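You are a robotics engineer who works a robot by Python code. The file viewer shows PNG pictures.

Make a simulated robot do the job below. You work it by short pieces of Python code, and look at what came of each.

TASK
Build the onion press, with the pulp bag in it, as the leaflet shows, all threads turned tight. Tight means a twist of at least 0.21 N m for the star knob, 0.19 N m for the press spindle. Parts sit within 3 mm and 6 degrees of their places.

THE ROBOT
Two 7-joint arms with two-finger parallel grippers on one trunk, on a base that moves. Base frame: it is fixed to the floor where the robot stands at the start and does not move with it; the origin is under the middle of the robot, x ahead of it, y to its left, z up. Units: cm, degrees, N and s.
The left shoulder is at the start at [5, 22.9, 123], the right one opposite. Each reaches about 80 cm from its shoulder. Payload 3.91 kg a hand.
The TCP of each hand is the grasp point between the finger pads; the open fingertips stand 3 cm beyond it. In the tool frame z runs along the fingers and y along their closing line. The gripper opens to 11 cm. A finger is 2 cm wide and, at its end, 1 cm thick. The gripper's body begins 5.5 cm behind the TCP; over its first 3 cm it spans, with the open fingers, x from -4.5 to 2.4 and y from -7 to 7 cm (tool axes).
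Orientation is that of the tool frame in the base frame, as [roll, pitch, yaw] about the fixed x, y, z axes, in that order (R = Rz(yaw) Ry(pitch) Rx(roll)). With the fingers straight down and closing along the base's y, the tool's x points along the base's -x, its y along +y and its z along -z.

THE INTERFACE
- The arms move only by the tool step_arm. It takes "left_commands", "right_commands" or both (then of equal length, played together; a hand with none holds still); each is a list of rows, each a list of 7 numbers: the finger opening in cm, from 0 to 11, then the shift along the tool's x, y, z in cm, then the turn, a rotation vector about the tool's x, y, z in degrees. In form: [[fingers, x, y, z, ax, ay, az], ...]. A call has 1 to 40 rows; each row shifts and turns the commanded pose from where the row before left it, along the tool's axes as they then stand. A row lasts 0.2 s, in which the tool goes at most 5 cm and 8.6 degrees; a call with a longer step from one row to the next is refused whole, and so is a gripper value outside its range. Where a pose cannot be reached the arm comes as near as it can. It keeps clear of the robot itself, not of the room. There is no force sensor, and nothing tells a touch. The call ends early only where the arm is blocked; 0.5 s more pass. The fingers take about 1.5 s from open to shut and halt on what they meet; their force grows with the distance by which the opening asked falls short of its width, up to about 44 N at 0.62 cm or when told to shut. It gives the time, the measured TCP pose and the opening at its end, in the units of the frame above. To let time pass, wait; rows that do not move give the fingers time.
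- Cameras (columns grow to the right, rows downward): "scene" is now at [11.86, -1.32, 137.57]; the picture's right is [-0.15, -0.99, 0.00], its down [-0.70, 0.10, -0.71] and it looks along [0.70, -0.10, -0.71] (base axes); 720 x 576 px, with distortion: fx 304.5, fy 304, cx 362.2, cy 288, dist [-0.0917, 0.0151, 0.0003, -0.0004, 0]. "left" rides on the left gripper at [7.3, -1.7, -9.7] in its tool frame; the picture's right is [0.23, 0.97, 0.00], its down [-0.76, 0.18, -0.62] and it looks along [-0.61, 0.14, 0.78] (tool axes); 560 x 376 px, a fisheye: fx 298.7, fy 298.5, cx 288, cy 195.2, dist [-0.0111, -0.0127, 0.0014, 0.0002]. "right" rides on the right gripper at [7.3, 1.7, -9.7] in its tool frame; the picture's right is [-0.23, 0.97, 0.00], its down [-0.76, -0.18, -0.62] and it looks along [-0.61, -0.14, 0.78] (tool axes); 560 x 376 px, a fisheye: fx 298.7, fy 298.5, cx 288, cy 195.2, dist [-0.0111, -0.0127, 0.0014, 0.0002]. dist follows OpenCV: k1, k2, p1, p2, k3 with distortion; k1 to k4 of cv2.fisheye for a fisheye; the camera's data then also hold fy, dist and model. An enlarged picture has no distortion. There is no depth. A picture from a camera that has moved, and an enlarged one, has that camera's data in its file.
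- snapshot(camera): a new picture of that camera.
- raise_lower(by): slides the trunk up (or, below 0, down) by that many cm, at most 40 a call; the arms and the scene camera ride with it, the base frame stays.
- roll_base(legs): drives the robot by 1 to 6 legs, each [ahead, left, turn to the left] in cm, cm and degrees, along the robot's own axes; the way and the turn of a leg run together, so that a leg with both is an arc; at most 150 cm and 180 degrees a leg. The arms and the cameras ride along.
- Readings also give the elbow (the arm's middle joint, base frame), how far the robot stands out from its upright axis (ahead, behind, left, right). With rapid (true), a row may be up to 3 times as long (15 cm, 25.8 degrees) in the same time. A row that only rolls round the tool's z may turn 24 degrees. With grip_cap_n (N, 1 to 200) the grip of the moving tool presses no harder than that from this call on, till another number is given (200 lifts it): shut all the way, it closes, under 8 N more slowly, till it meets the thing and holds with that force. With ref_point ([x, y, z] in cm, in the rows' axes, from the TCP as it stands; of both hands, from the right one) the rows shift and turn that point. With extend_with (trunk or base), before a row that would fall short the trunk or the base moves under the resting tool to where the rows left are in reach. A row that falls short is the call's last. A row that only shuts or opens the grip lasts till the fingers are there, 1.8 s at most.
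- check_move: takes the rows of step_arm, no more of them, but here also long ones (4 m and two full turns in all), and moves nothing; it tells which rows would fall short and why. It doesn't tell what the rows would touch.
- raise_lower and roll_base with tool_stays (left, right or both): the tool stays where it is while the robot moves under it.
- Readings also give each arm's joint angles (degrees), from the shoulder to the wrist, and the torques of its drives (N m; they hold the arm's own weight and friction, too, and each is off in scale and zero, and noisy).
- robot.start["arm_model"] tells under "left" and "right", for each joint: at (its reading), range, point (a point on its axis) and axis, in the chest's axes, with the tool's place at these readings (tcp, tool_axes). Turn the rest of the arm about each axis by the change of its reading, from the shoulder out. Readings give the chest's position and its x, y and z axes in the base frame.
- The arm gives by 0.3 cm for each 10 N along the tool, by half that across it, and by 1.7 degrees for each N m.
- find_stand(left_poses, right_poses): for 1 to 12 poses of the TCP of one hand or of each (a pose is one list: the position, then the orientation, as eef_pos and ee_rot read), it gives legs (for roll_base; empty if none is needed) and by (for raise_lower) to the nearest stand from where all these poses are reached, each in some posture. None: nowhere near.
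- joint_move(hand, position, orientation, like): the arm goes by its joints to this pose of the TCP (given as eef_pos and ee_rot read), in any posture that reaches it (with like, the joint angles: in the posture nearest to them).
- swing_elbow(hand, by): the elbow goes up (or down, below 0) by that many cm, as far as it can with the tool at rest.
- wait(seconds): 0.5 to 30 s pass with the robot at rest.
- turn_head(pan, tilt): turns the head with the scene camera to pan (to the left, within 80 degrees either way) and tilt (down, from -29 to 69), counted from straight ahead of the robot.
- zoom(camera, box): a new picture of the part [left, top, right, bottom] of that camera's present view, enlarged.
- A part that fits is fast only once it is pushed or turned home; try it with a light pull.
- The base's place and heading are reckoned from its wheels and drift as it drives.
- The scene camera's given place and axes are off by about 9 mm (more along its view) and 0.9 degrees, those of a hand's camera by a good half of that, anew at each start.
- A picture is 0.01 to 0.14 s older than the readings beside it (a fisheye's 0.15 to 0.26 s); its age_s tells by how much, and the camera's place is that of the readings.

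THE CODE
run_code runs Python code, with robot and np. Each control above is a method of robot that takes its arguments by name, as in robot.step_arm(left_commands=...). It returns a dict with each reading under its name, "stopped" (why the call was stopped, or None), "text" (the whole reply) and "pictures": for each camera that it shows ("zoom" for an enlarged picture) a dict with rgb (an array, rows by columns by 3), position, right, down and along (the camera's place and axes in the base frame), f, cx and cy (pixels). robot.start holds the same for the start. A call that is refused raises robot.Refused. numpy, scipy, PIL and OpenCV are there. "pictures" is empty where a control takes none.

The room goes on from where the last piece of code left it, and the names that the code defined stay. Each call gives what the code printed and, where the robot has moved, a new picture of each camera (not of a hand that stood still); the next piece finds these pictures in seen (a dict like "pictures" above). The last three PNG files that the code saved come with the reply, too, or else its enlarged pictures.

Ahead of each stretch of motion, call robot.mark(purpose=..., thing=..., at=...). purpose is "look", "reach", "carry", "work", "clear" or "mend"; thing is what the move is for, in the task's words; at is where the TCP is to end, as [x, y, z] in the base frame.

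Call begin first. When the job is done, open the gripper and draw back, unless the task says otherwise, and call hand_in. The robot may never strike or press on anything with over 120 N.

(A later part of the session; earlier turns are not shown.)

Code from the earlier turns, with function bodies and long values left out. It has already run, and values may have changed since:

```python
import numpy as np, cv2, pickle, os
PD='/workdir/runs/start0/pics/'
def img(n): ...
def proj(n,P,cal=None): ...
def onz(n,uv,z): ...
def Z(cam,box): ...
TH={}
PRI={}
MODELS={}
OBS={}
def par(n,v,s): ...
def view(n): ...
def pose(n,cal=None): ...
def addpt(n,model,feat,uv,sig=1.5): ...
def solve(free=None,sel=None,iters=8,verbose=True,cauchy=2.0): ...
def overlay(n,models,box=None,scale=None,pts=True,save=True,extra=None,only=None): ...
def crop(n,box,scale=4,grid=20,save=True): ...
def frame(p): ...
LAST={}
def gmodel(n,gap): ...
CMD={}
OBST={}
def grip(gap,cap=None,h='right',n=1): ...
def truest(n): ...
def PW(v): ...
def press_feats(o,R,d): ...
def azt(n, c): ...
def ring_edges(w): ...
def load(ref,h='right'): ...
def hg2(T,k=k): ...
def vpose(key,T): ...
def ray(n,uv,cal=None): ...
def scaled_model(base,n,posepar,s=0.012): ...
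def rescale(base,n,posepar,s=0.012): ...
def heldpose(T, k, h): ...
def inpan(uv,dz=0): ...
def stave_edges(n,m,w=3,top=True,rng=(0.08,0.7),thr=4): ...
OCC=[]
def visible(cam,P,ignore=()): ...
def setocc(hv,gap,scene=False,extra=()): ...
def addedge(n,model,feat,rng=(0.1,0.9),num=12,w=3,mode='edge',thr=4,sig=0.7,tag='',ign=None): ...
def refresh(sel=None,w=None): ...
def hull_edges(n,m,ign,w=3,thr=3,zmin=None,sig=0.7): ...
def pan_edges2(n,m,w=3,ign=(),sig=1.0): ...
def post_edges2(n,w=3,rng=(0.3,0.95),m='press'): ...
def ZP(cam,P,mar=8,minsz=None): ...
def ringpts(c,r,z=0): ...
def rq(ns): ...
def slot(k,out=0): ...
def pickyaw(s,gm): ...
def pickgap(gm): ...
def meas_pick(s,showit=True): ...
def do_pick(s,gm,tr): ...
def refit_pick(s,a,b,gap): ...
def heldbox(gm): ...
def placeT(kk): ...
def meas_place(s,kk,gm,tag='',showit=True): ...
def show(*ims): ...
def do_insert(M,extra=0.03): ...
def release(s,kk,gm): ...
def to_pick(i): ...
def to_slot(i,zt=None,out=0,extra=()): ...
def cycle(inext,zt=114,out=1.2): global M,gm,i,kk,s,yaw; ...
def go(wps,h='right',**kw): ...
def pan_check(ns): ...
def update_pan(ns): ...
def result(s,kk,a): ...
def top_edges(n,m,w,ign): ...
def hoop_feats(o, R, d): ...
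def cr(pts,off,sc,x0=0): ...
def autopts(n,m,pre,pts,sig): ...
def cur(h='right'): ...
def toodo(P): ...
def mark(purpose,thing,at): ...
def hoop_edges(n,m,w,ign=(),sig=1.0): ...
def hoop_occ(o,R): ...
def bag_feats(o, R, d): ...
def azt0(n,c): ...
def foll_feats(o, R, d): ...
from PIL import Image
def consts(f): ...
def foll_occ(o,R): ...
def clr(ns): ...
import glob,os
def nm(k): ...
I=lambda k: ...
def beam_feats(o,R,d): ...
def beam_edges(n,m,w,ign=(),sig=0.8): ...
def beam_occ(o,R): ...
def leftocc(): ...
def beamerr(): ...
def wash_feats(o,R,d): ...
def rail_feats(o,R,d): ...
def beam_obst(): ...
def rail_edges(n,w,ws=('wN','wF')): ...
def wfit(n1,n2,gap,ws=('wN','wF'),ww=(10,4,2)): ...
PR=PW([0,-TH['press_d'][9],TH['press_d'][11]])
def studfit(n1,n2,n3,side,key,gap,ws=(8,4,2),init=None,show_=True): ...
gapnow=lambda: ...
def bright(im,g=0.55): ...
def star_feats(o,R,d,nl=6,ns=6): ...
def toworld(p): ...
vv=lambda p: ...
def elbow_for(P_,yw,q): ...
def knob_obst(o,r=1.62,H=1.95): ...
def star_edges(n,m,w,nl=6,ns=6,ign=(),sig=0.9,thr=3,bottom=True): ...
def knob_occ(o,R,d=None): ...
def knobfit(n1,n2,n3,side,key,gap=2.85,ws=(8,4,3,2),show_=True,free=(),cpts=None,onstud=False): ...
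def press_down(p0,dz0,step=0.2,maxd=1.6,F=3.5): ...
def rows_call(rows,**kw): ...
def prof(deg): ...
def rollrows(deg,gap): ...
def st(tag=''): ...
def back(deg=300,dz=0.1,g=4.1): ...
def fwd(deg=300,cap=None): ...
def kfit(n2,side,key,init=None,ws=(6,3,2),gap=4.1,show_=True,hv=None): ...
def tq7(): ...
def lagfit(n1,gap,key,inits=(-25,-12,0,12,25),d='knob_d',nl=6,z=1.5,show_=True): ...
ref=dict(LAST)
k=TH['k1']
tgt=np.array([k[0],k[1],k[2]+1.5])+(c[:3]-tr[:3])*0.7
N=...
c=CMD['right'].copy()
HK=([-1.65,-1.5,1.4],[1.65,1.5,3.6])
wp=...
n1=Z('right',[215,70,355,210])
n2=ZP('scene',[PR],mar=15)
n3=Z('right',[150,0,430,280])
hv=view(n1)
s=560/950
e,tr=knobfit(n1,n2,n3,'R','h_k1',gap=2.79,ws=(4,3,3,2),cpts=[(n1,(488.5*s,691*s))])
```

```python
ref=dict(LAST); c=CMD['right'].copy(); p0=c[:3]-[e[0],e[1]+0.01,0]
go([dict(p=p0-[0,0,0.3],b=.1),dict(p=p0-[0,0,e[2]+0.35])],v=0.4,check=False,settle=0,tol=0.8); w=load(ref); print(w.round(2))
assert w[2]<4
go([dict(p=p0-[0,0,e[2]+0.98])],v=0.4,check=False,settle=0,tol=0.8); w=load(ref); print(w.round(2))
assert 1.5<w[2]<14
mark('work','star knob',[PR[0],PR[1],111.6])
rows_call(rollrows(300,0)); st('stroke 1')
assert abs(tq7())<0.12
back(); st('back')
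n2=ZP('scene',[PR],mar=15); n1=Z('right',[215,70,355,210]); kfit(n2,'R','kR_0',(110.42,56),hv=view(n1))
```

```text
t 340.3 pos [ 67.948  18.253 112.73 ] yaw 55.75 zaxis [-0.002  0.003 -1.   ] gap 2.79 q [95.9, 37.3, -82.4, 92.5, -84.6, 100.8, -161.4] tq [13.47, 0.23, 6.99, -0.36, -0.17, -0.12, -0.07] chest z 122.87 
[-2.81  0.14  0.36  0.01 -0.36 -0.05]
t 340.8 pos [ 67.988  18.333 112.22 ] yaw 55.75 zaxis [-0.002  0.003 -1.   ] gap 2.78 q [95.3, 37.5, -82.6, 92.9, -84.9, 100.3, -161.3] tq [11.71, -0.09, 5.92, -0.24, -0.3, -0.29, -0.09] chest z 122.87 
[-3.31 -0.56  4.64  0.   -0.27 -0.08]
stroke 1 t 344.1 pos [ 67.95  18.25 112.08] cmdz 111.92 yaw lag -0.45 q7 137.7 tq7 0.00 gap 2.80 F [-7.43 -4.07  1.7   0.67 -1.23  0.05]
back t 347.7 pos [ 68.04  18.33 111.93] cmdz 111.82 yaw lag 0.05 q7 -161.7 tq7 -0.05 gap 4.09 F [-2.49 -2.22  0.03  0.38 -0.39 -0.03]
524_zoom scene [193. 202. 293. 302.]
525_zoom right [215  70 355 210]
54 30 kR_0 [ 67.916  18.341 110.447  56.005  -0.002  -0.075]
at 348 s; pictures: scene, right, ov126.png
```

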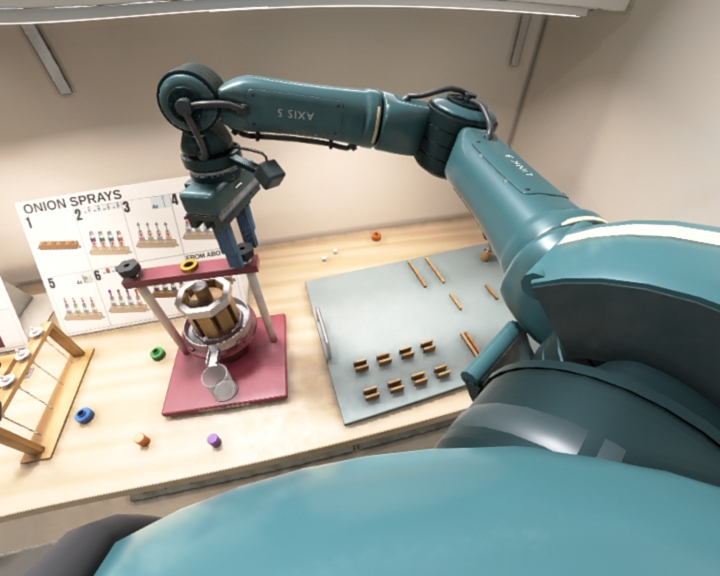

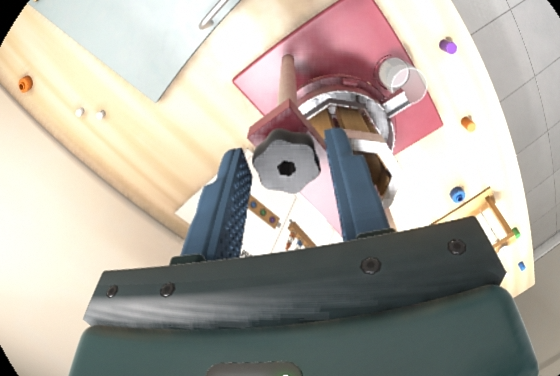

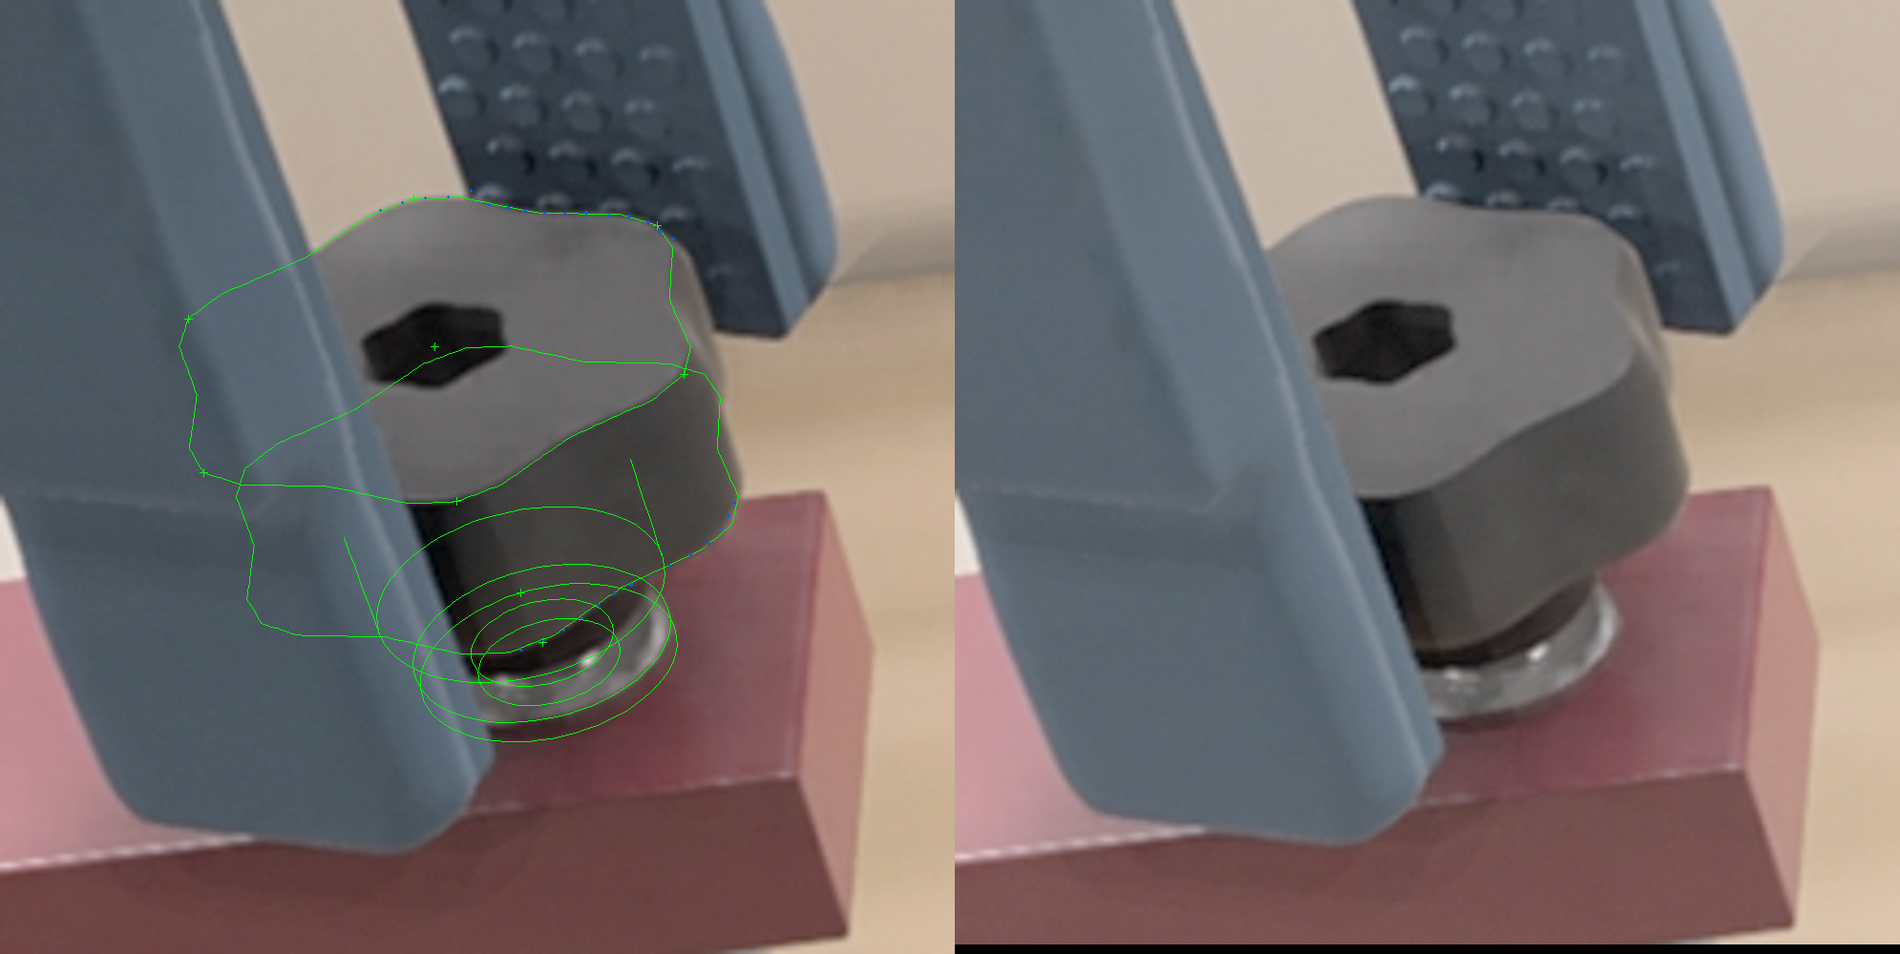

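```python
for i in (1,2,3):
    fwd(); st('stroke %d'%(i+1))
    if abs(tq7())>0.13: break
    back(); 
    n2=ZP('scene',[PR],mar=15); n1=Z('right',[215,70,355,210]); kfit(n2,'R','kR_%d'%i,(110.447-0.104*i,56),hv=view(n1),show_=i==3)
```

```text
stroke 2 t 352.0 pos [ 68.01  18.29 111.83] cmdz 111.82 yaw lag -0.25 q7 137.9 tq7 0.02 gap 2.79 F [-8.98 -1.48 -4.4   0.62 -1.29  0.05]
529_zoom scene [194. 204. 294. 304.]
530_zoom right [215  70 355 210]
56 28 kR_1 [ 67.916  18.334 110.358  56.13   -0.029  -0.089]
stroke 3 t 360.3 pos [ 68.01  18.15 111.68] cmdz 111.72 yaw lag -0.15 q7 137.7 tq7 -0.09 gap 2.79 F [-10.26  -4.59  -5.66   0.48  -1.44  -0.09]
533_zoom scene [194. 204. 294. 304.]
534_zoom right [215  70 355 210]
54 30 kR_2 [ 67.916  18.338 110.232  55.712  -0.007  -0.064]
stroke 4 t 368.9 pos [ 68.07  18.29 111.59] cmdz 111.62 yaw lag -0.45 q7 138.1 tq7 -0.01 gap 2.79 F [-8.93 -1.6  -4.38  0.8  -1.33  0.03]
537_zoom scene [194. 204. 294. 304.]
538_zoom right [215  70 355 210]
53 32 kR_3 [ 67.916  18.338 110.132  55.971  -0.019  -0.082]
at 373 s; pictures: scene, ov127.png
```

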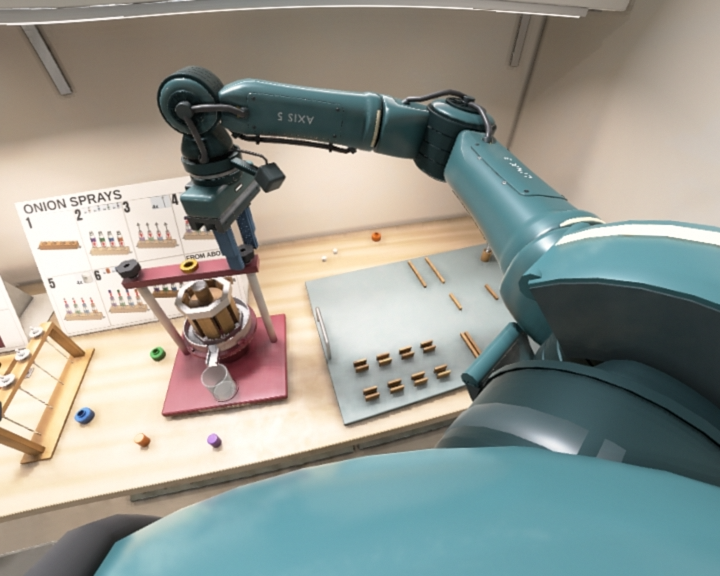

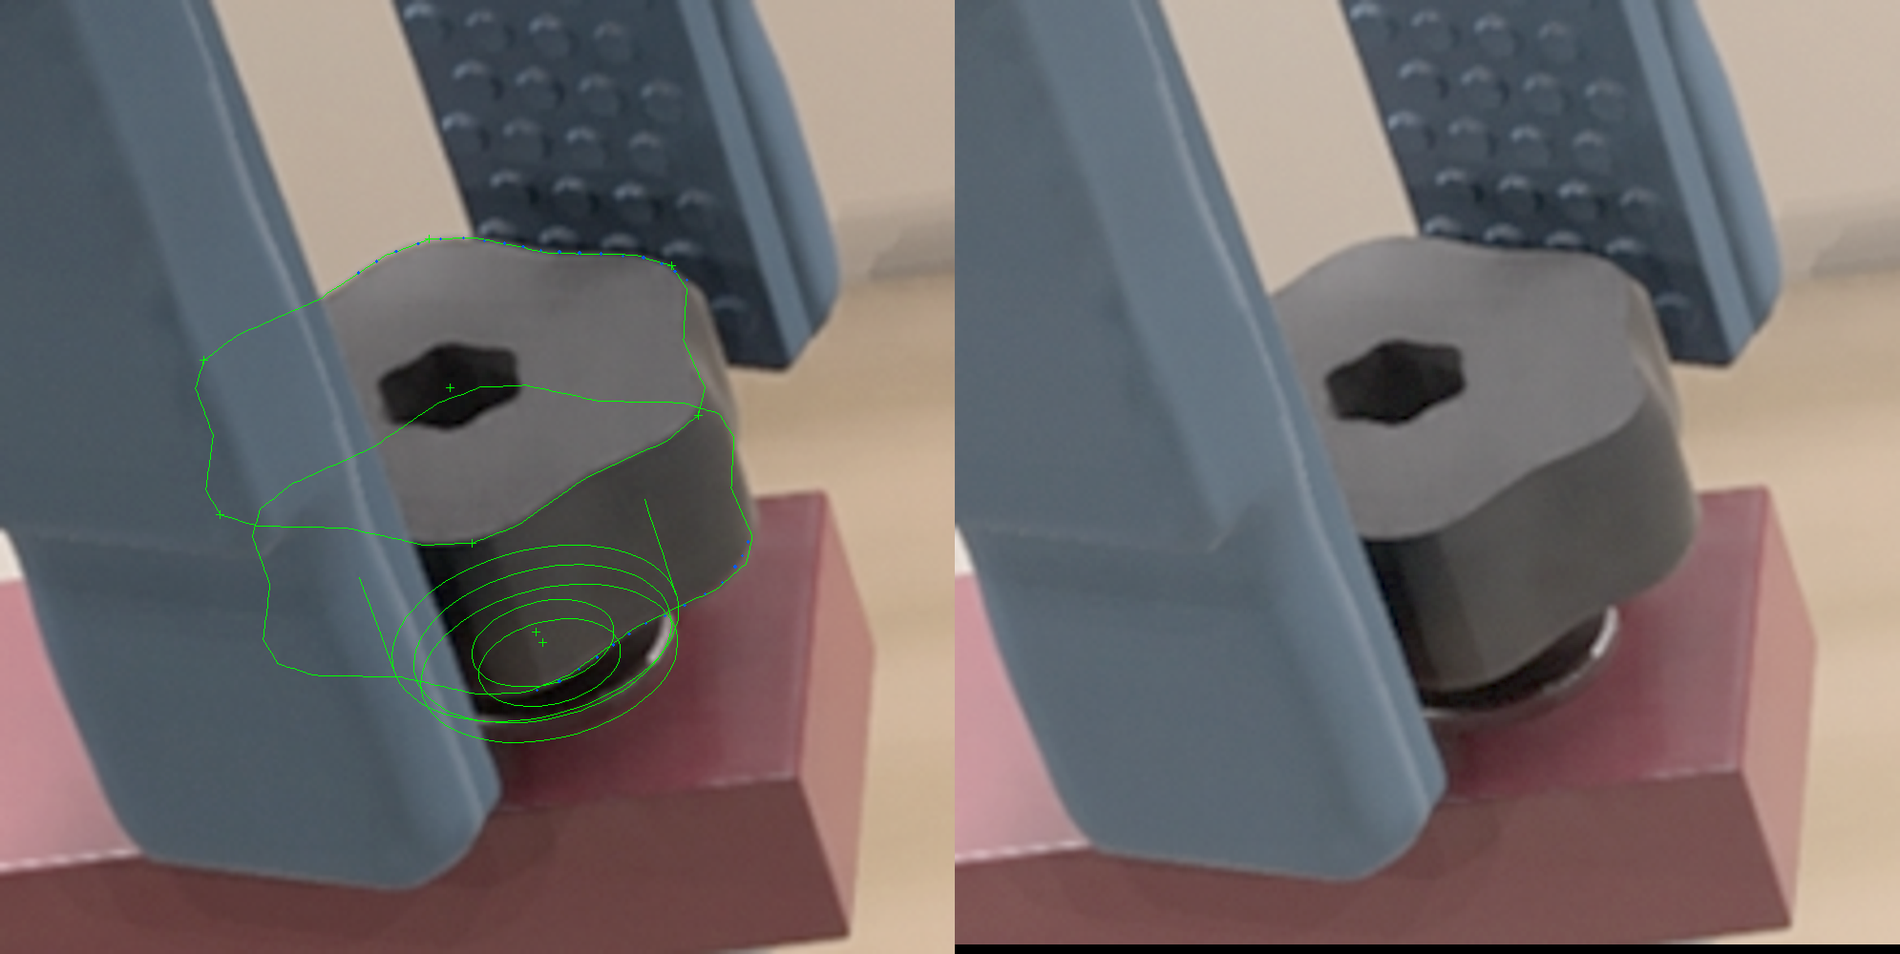

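```python
raw=lambda: LAST['right_joint torques'][6]
fwd(200); tot=200; st(str(tot))
while raw()<0.31 and tot<=315:
    s_=20 if raw()<0.17 else 12; s_=min(s_,328-tot)
    rows_call([[0,0,0,0,0,0,s_]]); tot+=s_; st(str(tot))
n1=Z('right',[215,70,355,210])
```

```text
200 t 376.2 pos [ 67.88  18.34 111.5 ] cmdz 111.52 yaw lag -0.15 q7 38.2 tq7 0.09 gap 2.79 F [-7.02 -2.04 -1.8   0.14 -0.51  0.11]
220 t 376.8 pos [ 67.87  18.36 111.49] cmdz 111.52 yaw lag -0.15 q7 58.4 tq7 0.12 gap 2.79 F [-6.93 -3.39 -2.33  0.78 -0.51  0.15]
240 t 377.3 pos [ 67.87  18.38 111.49] cmdz 111.52 yaw lag 0.15 q7 78.0 tq7 0.15 gap 2.79 F [-7.34 -3.13 -2.46  0.82 -0.66  0.18]
260 t 378.0 pos [ 67.92  18.31 111.47] cmdz 111.52 yaw lag 0.35 q7 98.0 tq7 0.24 gap 2.79 F [-8.49 -3.79 -2.76  0.9  -0.99  0.27]
272 t 378.5 pos [ 67.93  18.32 111.47] cmdz 111.52 yaw lag 0.55 q7 109.6 tq7 0.24 gap 2.79 F [-6.27 -0.5  -2.82  0.43 -0.68  0.27]
284 t 379.1 pos [ 67.94  18.33 111.47] cmdz 111.52 yaw lag 0.25 q7 121.7 tq7 0.28 gap 2.81 F [-8.26 -0.81 -3.38  0.33 -1.11  0.29]
296 t 379.6 pos [ 67.96  18.33 111.47] cmdz 111.52 yaw lag 0.55 q7 133.3 tq7 0.39 gap 2.81 F [-7.3  -0.8  -3.98  0.6  -0.86  0.42]
547_zoom right [215  70 355 210]
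at 380 s; pictures: scene, right, 547_zoom.png
```

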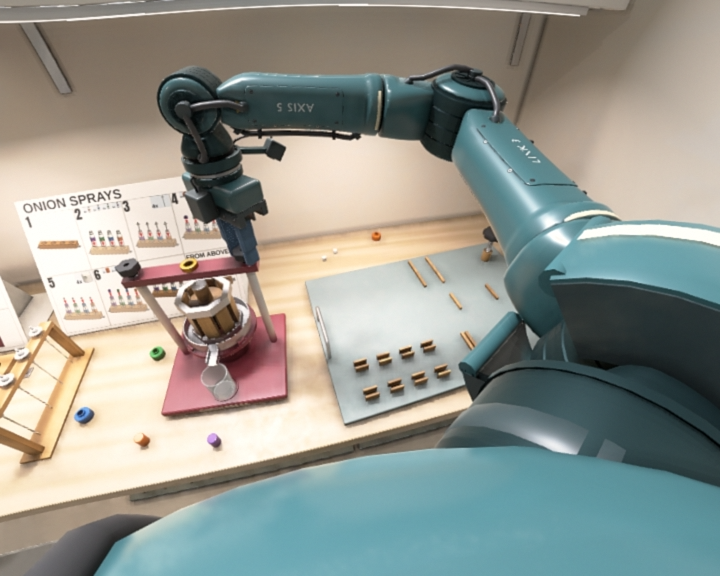

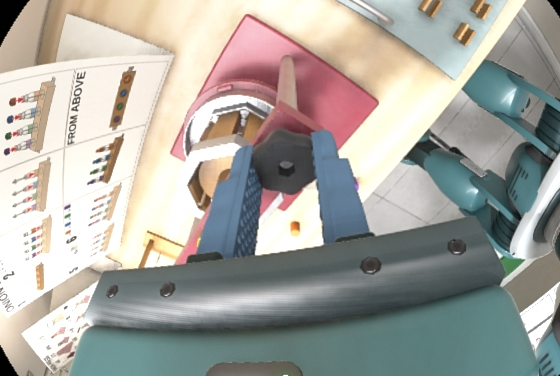

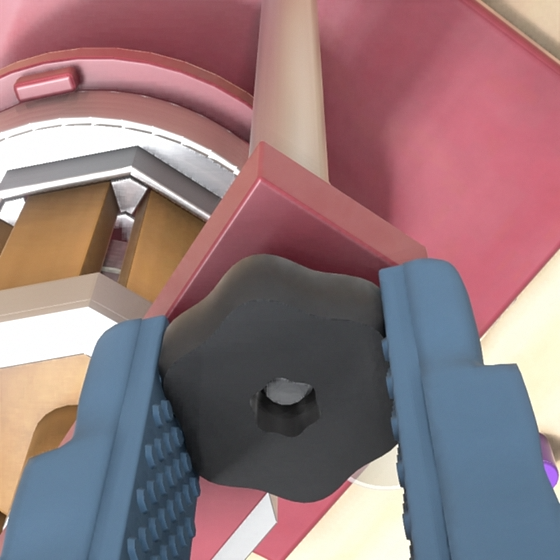

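```python
S0=np.array([71.0,-39.2,95.0])
ns=ZP('scene',[S0,S0-[0,0,9]],mar=15)
cands=[]
for p in sorted(glob.glob(PD+'*.json')):
    n=os.path.basename(p)[:-5]
    try:
        u=proj(n,np.array([S0,S0-[0,0,4]])); h,w_=img(n).shape[:2]
        if (u[:,0]>10).all() and (u[:,0]<w_-10).all() and (u[:,1]>10).all() and (u[:,1]<h-10).all():
            sc=max(np.linalg.norm(proj(n,S0[None]+dd)-u[0]) for dd in ([.7,.7,0],[-.7,.7,0]))
            if sc>9: cands.append((round(float(sc),1),n))
    except Exception as ex: pass
print(sorted(cands)[::-1][:20])
show(bright(I(295)),bright(I(267)),bright(Image.fromarray(img(ns)))); show(bright(I(21)),bright(I(89)),bright(crop('047_zoom',[290,80,430,250],scale=3.3,grid=20,save=False)))
```

```text
549_zoom scene [439. 197. 539. 297.]
[(43.0, '295_zoom'), (40.8, '253_zoom'), (34.4, '267_zoom'), (23.7, '549_zoom'), (19.3, '021_zoom'), (18.9, '089_zoom'), (15.8, '269_right'), (15.2, '047_zoom'), (14.7, '003_zoom'), (14.2, '347_right'), (13.3, '339_right'), (11.3, '055_zoom'), (10.3, '432_right'), (9.5, '370_right'), (9.3, '384_right')]
at 380 s; pictures: ov128.png, ov129.png
```

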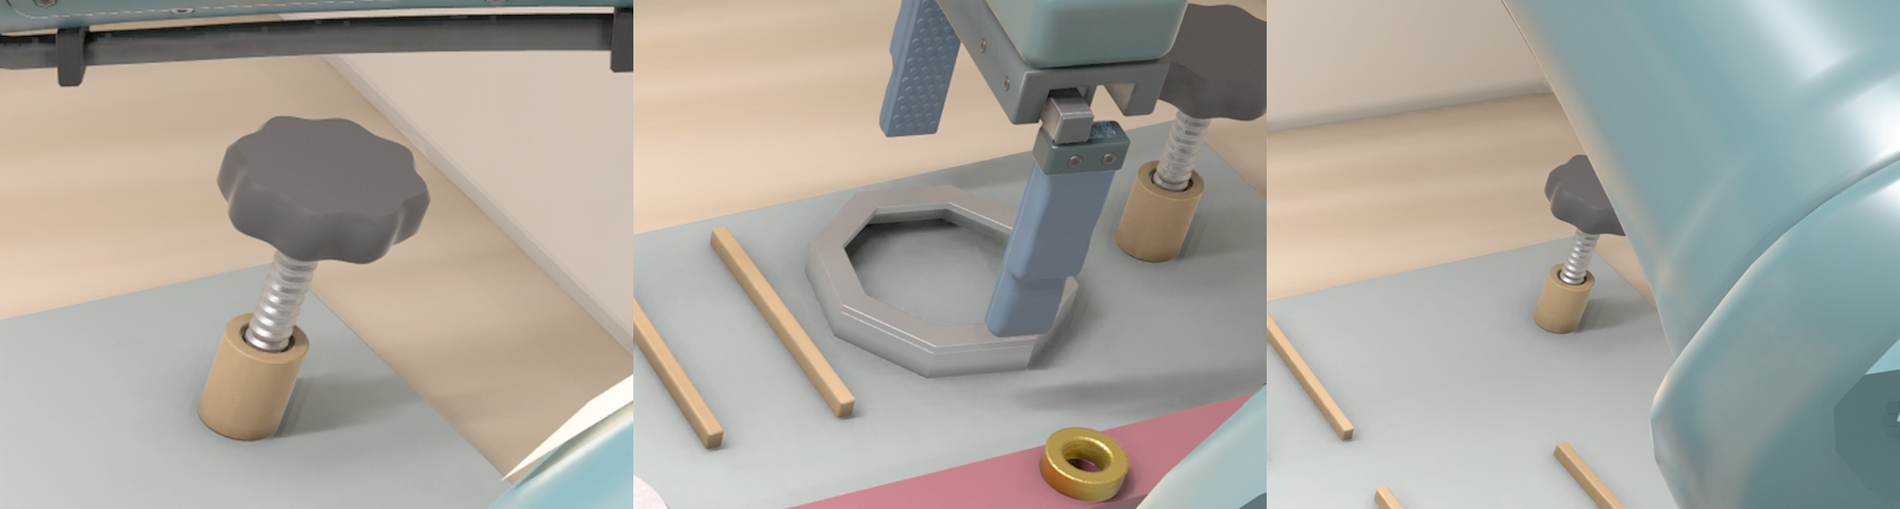

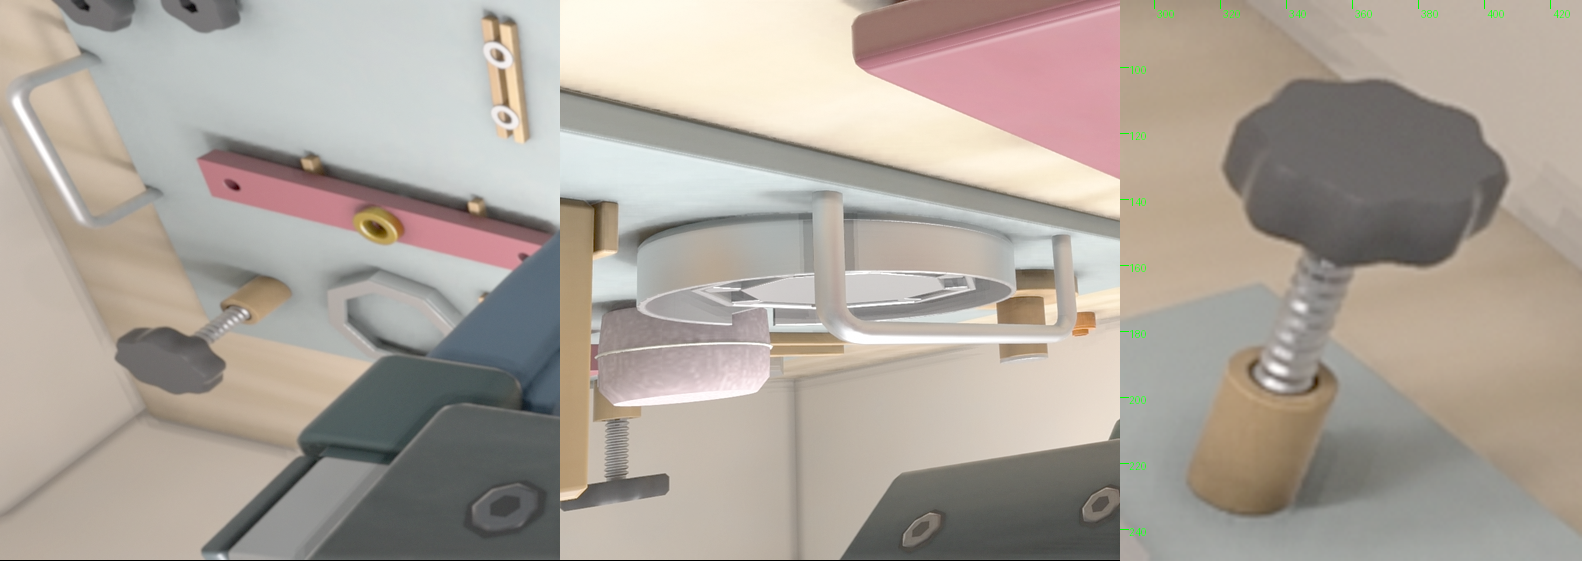

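```python
par('sp_d',[2.55,.14,1.2,.6,8.7],[.4,.08,.3,.1,.5]); par('sp0',[71,-39.2,95,0,0,0],[1,1,1,60,2,2])
MODELS['sp0']=lambda T: star_feats(*frame(T['sp0']),T['sp_d'],8)
Ls=[(309,133),(392,134),(455,165),(479,213),(438,240),(366,235),(290,214),(271,168)]
Q=np.array([onz('295_zoom',u,95) for u in Ls]); cc=Q.mean(0); Q-=cc; an=np.arctan2(Q[:,1],Q[:,0]); ph=np.degrees(np.angle(np.exp(8j*an).mean()))/8
print(cc,np.degrees(an).round(),np.linalg.norm(Q,axis=1).round(2),ph); TH['sp0'][:4]=[*cc,ph]; PRI['sp0'][0][3]=ph
for u in Ls:
    F=MODELS['sp0'](TH); U=np.vstack([proj('295_zoom',F['lobe%d'%j][1]) for j in range(8)]); addpt('295_zoom','sp0','lobe%d'%np.argmin(np.linalg.norm(U-u,axis=1)),u,3)
addpt('021_zoom','sp0','c',(167,366),3); addpt('047_zoom','sp0','c',(367,122),2)
solve(free=['sp0','sp_d'])
OCC.clear()
for w in (5,3,3):
    N=[star_edges(n,'sp0',w,nl=8) for n in ('295_zoom','047_zoom','021_zoom')]
    for n,rg in (('295_zoom',(0.45,0.7)),('047_zoom',(0.45,0.68)),('021_zoom',(0.5,0.75)),('089_zoom',(0.45,0.95)),('267_zoom',(0.45,0.7))):
        N+=[addedge(n,'sp0',k,rg,12,w,'edge',3,1.2) for k in ('ha','hb')]
    solve(free=['sp0','sp_d'],verbose=w==3)
print(N)
show(bright(overlay('295_zoom',['sp0'],box=[180,100,560,520],save=False)),bright(overlay('021_zoom',['sp0'],box=[100,240,310,420],save=False)))
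show(bright(overlay('089_zoom',['sp0'],box=[0,380,150,530],save=False)),bright(overlay('047_zoom',['sp0'],box=[290,80,440,250],save=False)))
```

```text
[ 71.505 -39.994  95.   ] [  -4.  -51.  -92. -141.  176.  133.   91.   46.] [2.55 2.62 2.49 2.46 2.38 2.2  2.68 2.46] -2.6509851707798897
n 16732 median |res| px 0.31
  sp_d [2.307 0.13  1.2   0.6   8.7  ] +- [0.09 0.08 0.3  0.1  0.5 ]
  sp0 [ 71.257 -39.657  95.234  -3.231  -1.19   -0.007] +- [0.4  0.52 0.39 0.91 1.05 1.03]
n 17059 median |res| px 0.31
  sp_d [2.419 0.142 1.596 0.577 8.697] +- [0.01 0.01 0.03 0.01 0.5 ]
  sp0 [ 71.414 -39.901  95.085  -6.159  -0.057   0.157] +- [0.04 0.05 0.03 0.35 0.29 0.25]
n 17060 median |res| px 0.31
  sp_d [2.421 0.146 1.593 0.577 8.7  ] +- [0.01 0.01 0.03 0.01 0.5 ]
  sp0 [ 71.407 -39.896  95.087  -6.186  -0.04    0.131] +- [0.04 0.05 0.03 0.32 0.28 0.24]
[74, 76, 74, 12, 8, 12, 8, 12, 11, 12, 12, 3, 10]
at 380 s; pictures: ov130.png, ov131.png
```

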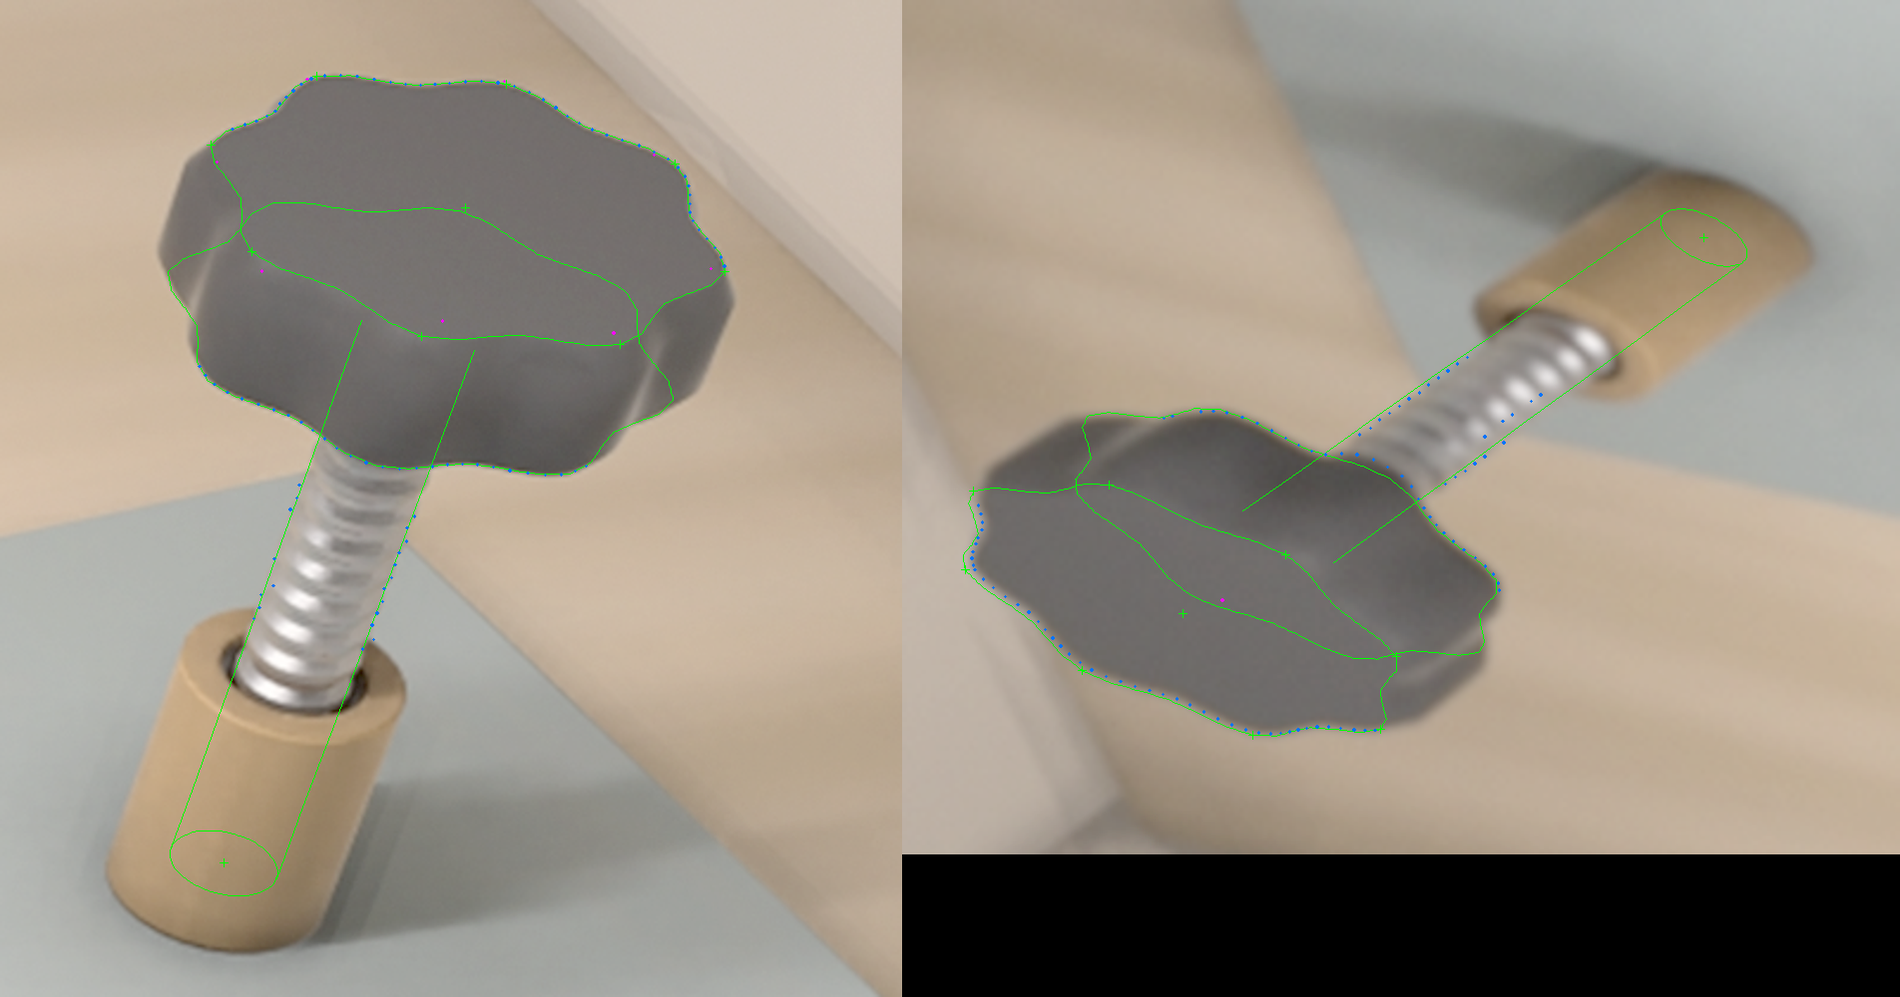

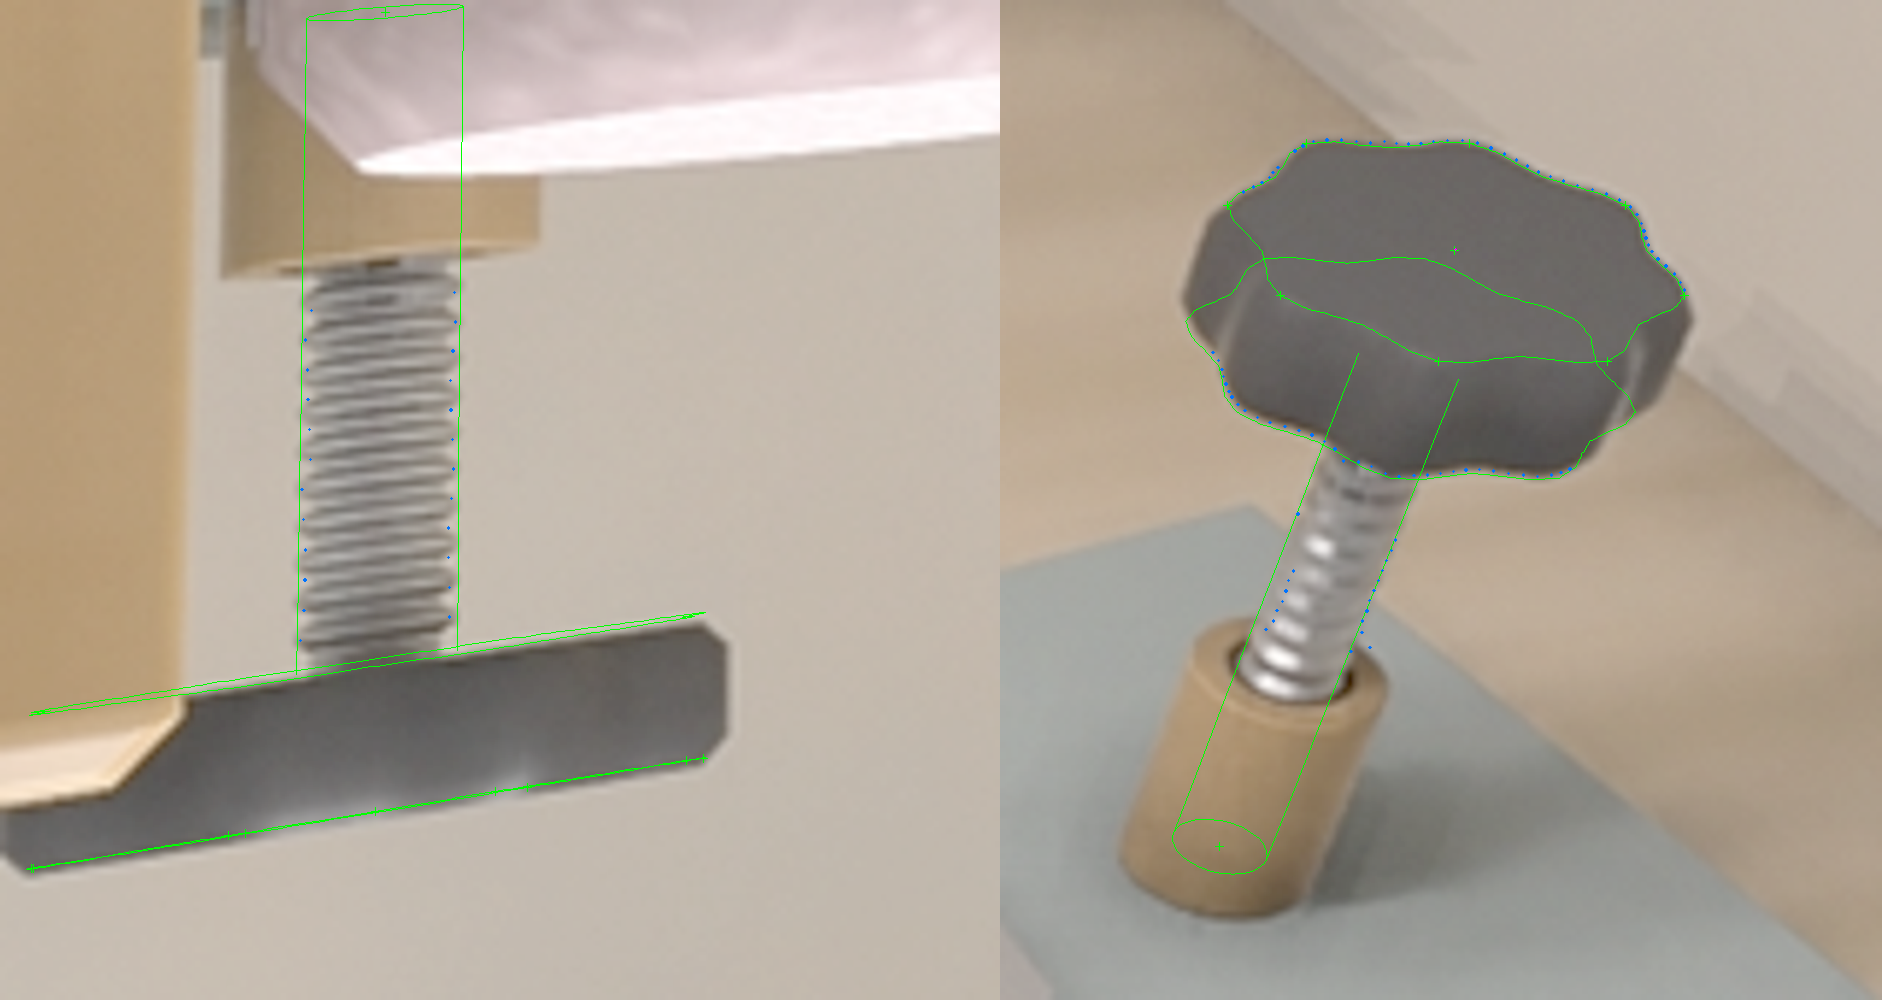

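```python
c=CMD['right'].copy(); k=TH['sp0']; print(c)
OBST['kR']=knob_obst([PR[0],PR[1],110.0])
OBST['spindle']=np.array([np.r_[k[0]+2.2*np.cos(a),k[1]+2.2*np.sin(a),k[2]-z,.5] for a in np.linspace(0,2*np.pi,24,endpoint=False) for z in (.5,1.1)])
mark('clear','star knob',[c[0],c[1],114.5])
grip(4.3)
mark('reach','press spindle',[k[0],k[1],96.0])
wp=[dict(p=[c[0],c[1],114.4],b=1.2),dict(p=[65,3,113],b=7,yaw=c[3]+45,gap=5),dict(p=[k[0]-1.5,k[1]+4,103],yaw=-78,gap=6.4,b=3),dict(p=[k[0]+.1,k[1]+.05,98.9],yaw=-73.5)]
go(wp,minc=0.25,tol=0.5)
n1=Z('right',[200,50,380,230]); n2=ZP('scene',[k[:3],k[:3]-[0,0,8]],mar=15); nb=ZP('scene',[PW([0,11,20]),PW([0,-11,20]),PW([0,0,24])],mar=10)
show(bright(overlay(n1,['sp0'],save=False)),bright(overlay(n2,['sp0'],save=False))); show(Image.fromarray(img(nb)))
```

```text
[  67.935   18.351  111.516 -240.       0.       0.       0.   ]
t 380.2 pos [ 68.228  18.352 111.6  ] yaw 119.65 zaxis [-0.002 -0.001 -1.   ] gap 4.29 q [100.9, 37.6, -91.5, 92.9, -81.0, 94.7, 133.9] tq [13.49, -1.14, 6.95, -0.46, 0.06, -0.04, -0.02] chest z 123.05 
rows 27 clearance [(('kR', 'tip+'), (0.52, 0.75)), (('beamP', 'tip-'), (0.56, 0.0)), (('kR', 'tip-'), (0.56, 0.0))]
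t 386.2 pos [ 71.336 -39.946  99.12 ] yaw -73.85 zaxis [ 0.005 -0.004 -1.   ] gap 6.4 q [80.5, 81.4, -91.6, 44.2, -83.0, 80.9, -125.7] tq [6.47, 2.75, 4.73, 0.09, -0.07, -0.19, -0.01] chest z 123.48 
553_zoom right [200  50 380 230]
554_zoom scene [440. 194. 540. 294.]
555_zoom scene [113. 218. 272. 318.]
at 386 s; pictures: scene, right, ov132.png, ov133.png
```

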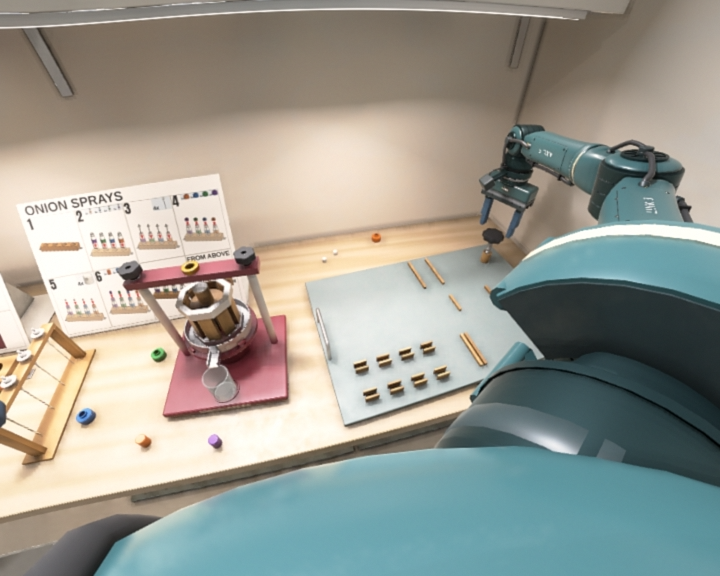

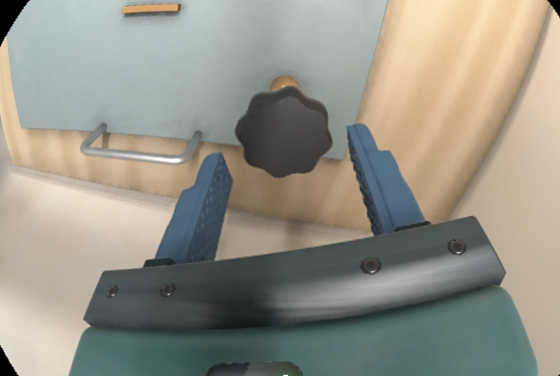

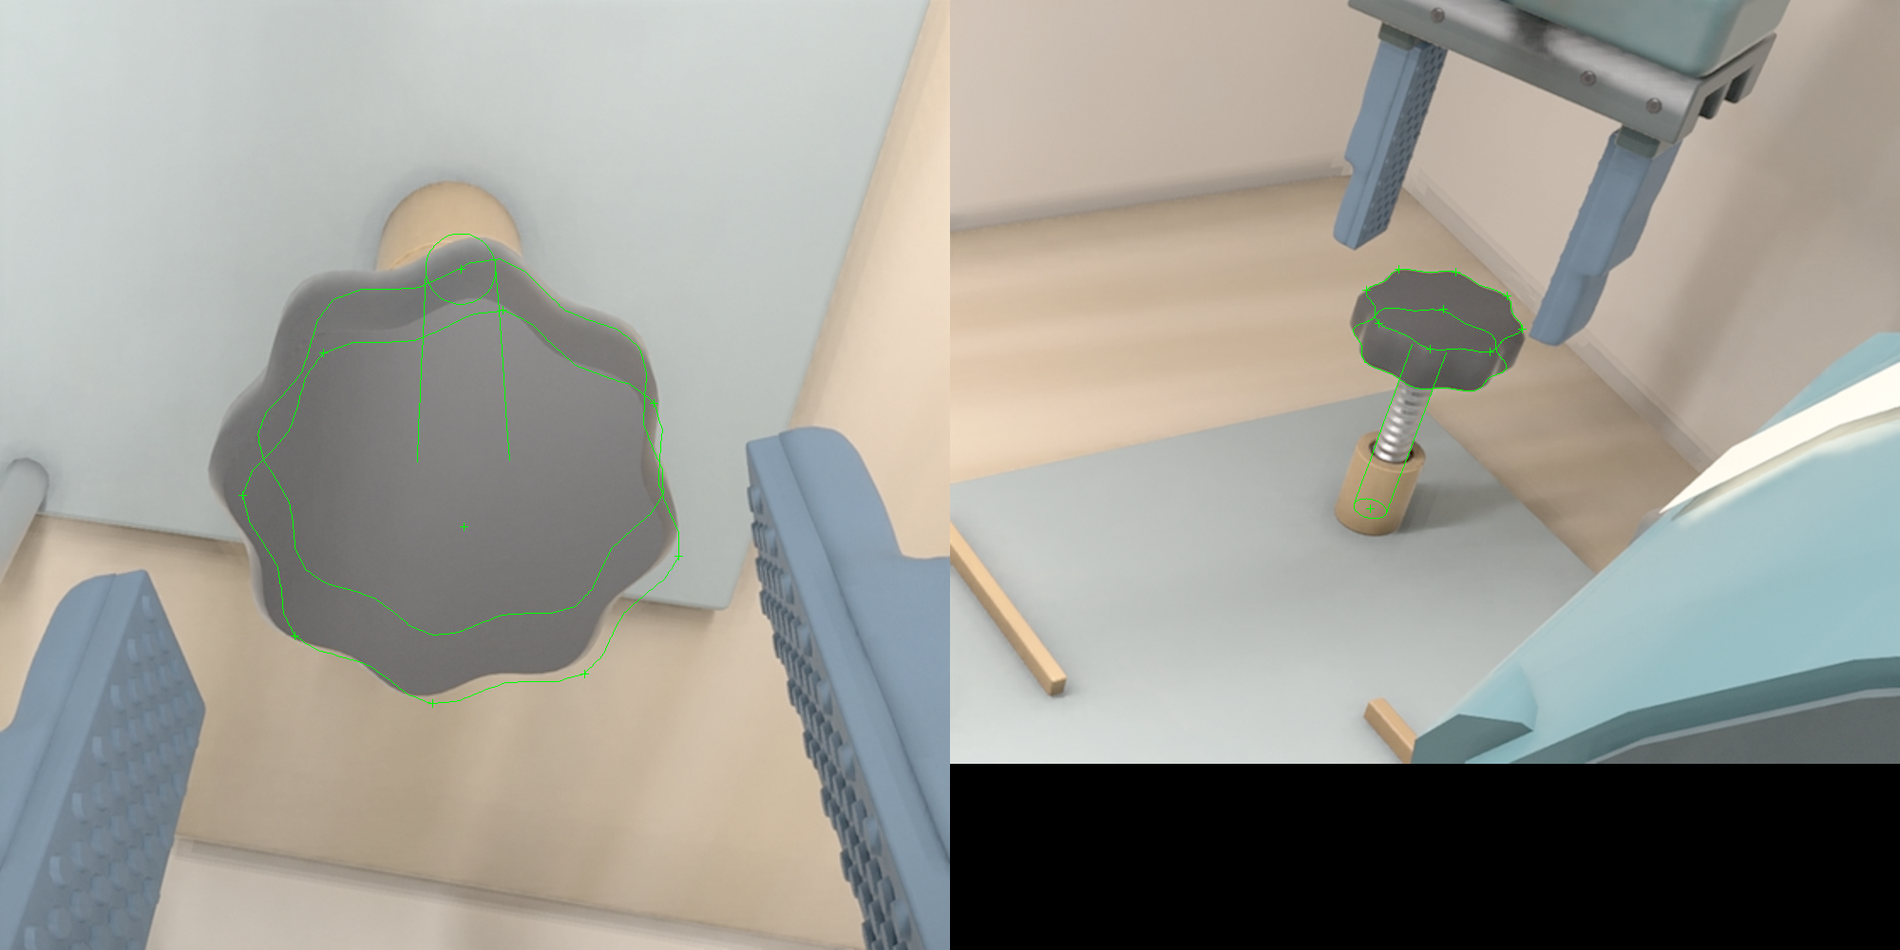

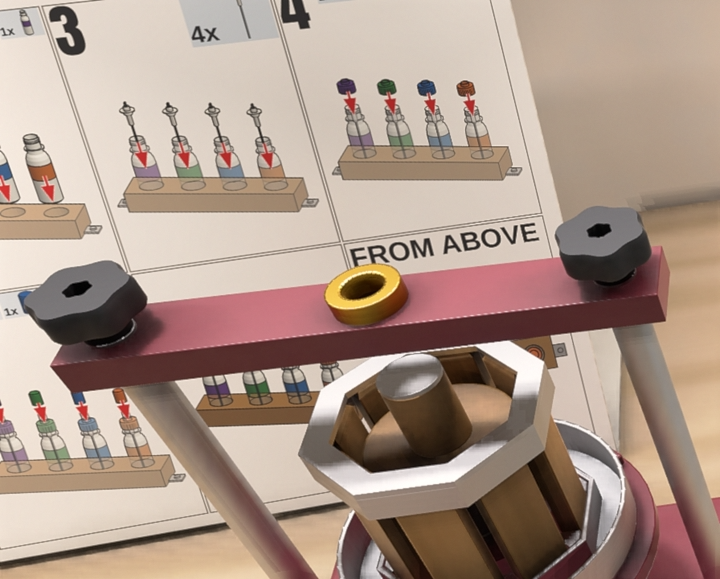

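```python
def sp_feats(o,R,d,nl=8,ns=6):
    r0,a,th,rr,H,c=d; F={}; M=nl*ns; t=np.arange(M+1)*2*np.pi/M; z=R[:,2]
    for nm_,dr,dz in (('t',-c,0),('T',0,-c),('B',0,-th+c),('b',-c,-th)):
        r=r0+dr+a*np.cos(nl*t); Q=np.stack([r*np.cos(t),r*np.sin(t),0*t+dz],1)@R.T+o
        for i in range(M): F[nm_+'%d'%i]=('seg',Q[i],Q[i+1])
    F['c']=('pt',o); F['hub']=('circ',o-z*H,R,rr); F['ha']=('sil',o-z*H,o-z*th,rr,1); F['hb']=('sil',o-z*H,o-z*th,rr,-1); F['bc']=('pt',o-z*H)
    return F
def sp_edges(n,m,w,ign=(),sig=0.9,thr=3,nl=8,ns=6):
    t,_=pose(n); F=MODELS[m](TH); o=F['c'][1]; z=F['hub'][2][:,2]; N=0
    for i in range(nl*ns):
        a,b=F['T%d'%i][1:3]; nrm=np.cross(b-a,z); nrm/=np.linalg.norm(nrm); v=t-(a+b)/2; vh=v-z*(v@z); f=nrm@vh/np.linalg.norm(vh); rad=((a+b)/2-o); fr=rad@vh/np.linalg.norm(vh)/np.linalg.norm(rad)
        steep=abs(v@z)>abs(nrm@v)
        if f<-0.1 and fr<-0.1: N+=addedge(n,m,('T' if steep else 't')+'%d'%i,(0.25,0.75),2,w,'edge',thr,sig,ign=ign)
        elif f>0.2 and fr>0.3: N+=addedge(n,m,('B' if steep else 'b')+'%d'%i,(0.25,0.75),2,w,'edge',thr,sig*1.3,ign=ign)
    return N
for k_ in [k_ for k_,o in OBS.items() if o['model']=='sp0']: del OBS[k_]
par('sp_e',[2.56,.146,1.55,.6,8.7,.18],[.2,.05,.3,.05,.5,.1]); MODELS['sp0']=lambda T: sp_feats(*frame(T['sp0']),T['sp_e'])
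hv=view(n1); sv=view(n2); PRI[hv][1][:]=[.1]*6; gm=gmodel(n1,6.4)
addpt(n1,'sp0','c',(446*560/950,507*560/950),4); solve(free=[hv],verbose=False,iters=3); del OBS[[k_ for k_,o in OBS.items() if o['model']=='sp0'][0]]
for w in (10,5,3,3):
    for k_ in [k_ for k_,o in OBS.items() if o['model']=='sp0']: del OBS[k_]
    setocc(hv,6.4); N=[sp_edges(n1,'sp0',w)]
    OCC.clear(); N+=[sp_edges(n,'sp0',min(w,4)) for n in ('295_zoom','047_zoom',n2)]
    for n,rg in (('295_zoom',(0.45,0.7)),(n2,(0.45,0.68)),('089_zoom',(0.45,0.95)),('267_zoom',(0.45,0.7))):
        N+=[addedge(n,'sp0',k,rg,12,3,'edge',3,1.5) for k in ('ha','hb')]
    setocc(hv,6.4,scene=True)
    for k in ('tipp','nep','fep','tipm','nem','fem'): addedge(n2,gm,k,(0.1,0.9),8,3,'edge',3,1.,ign=('f+','f-','t+','t-'))
    solve(free=[hv,sv,'sp0','sp_e'],verbose=False,iters=4)
tr=truest(n1); print(N,TH['sp0'],TH['sp_e'],tr,CMD['right'],TH[hv],TH[sv])
show(bright(overlay(n1,['sp0'],save=False)),bright(overlay(n2,['sp0',gm],box=[250,100,550,420],save=False)))
```

```text
[68, 74, 78, 74, 12, 8, 5, 6, 11, 12, 3, 10] [ 71.287 -39.739  95.232  -6.445   0.04    0.228] [2.46  0.157 1.634 0.583 8.7   0.074] [ 71.4   -40.042  99.14  -73.987  -0.25   -0.366] [ 71.507 -39.846  98.9   -73.5     0.      0.      6.4  ] [ 0.114  0.006  0.035 -0.08   0.085 -0.01 ] [-0.014 -0.003  0.002  0.023 -0.041 -0.046]
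at 386 s; pictures: ov134.png
```

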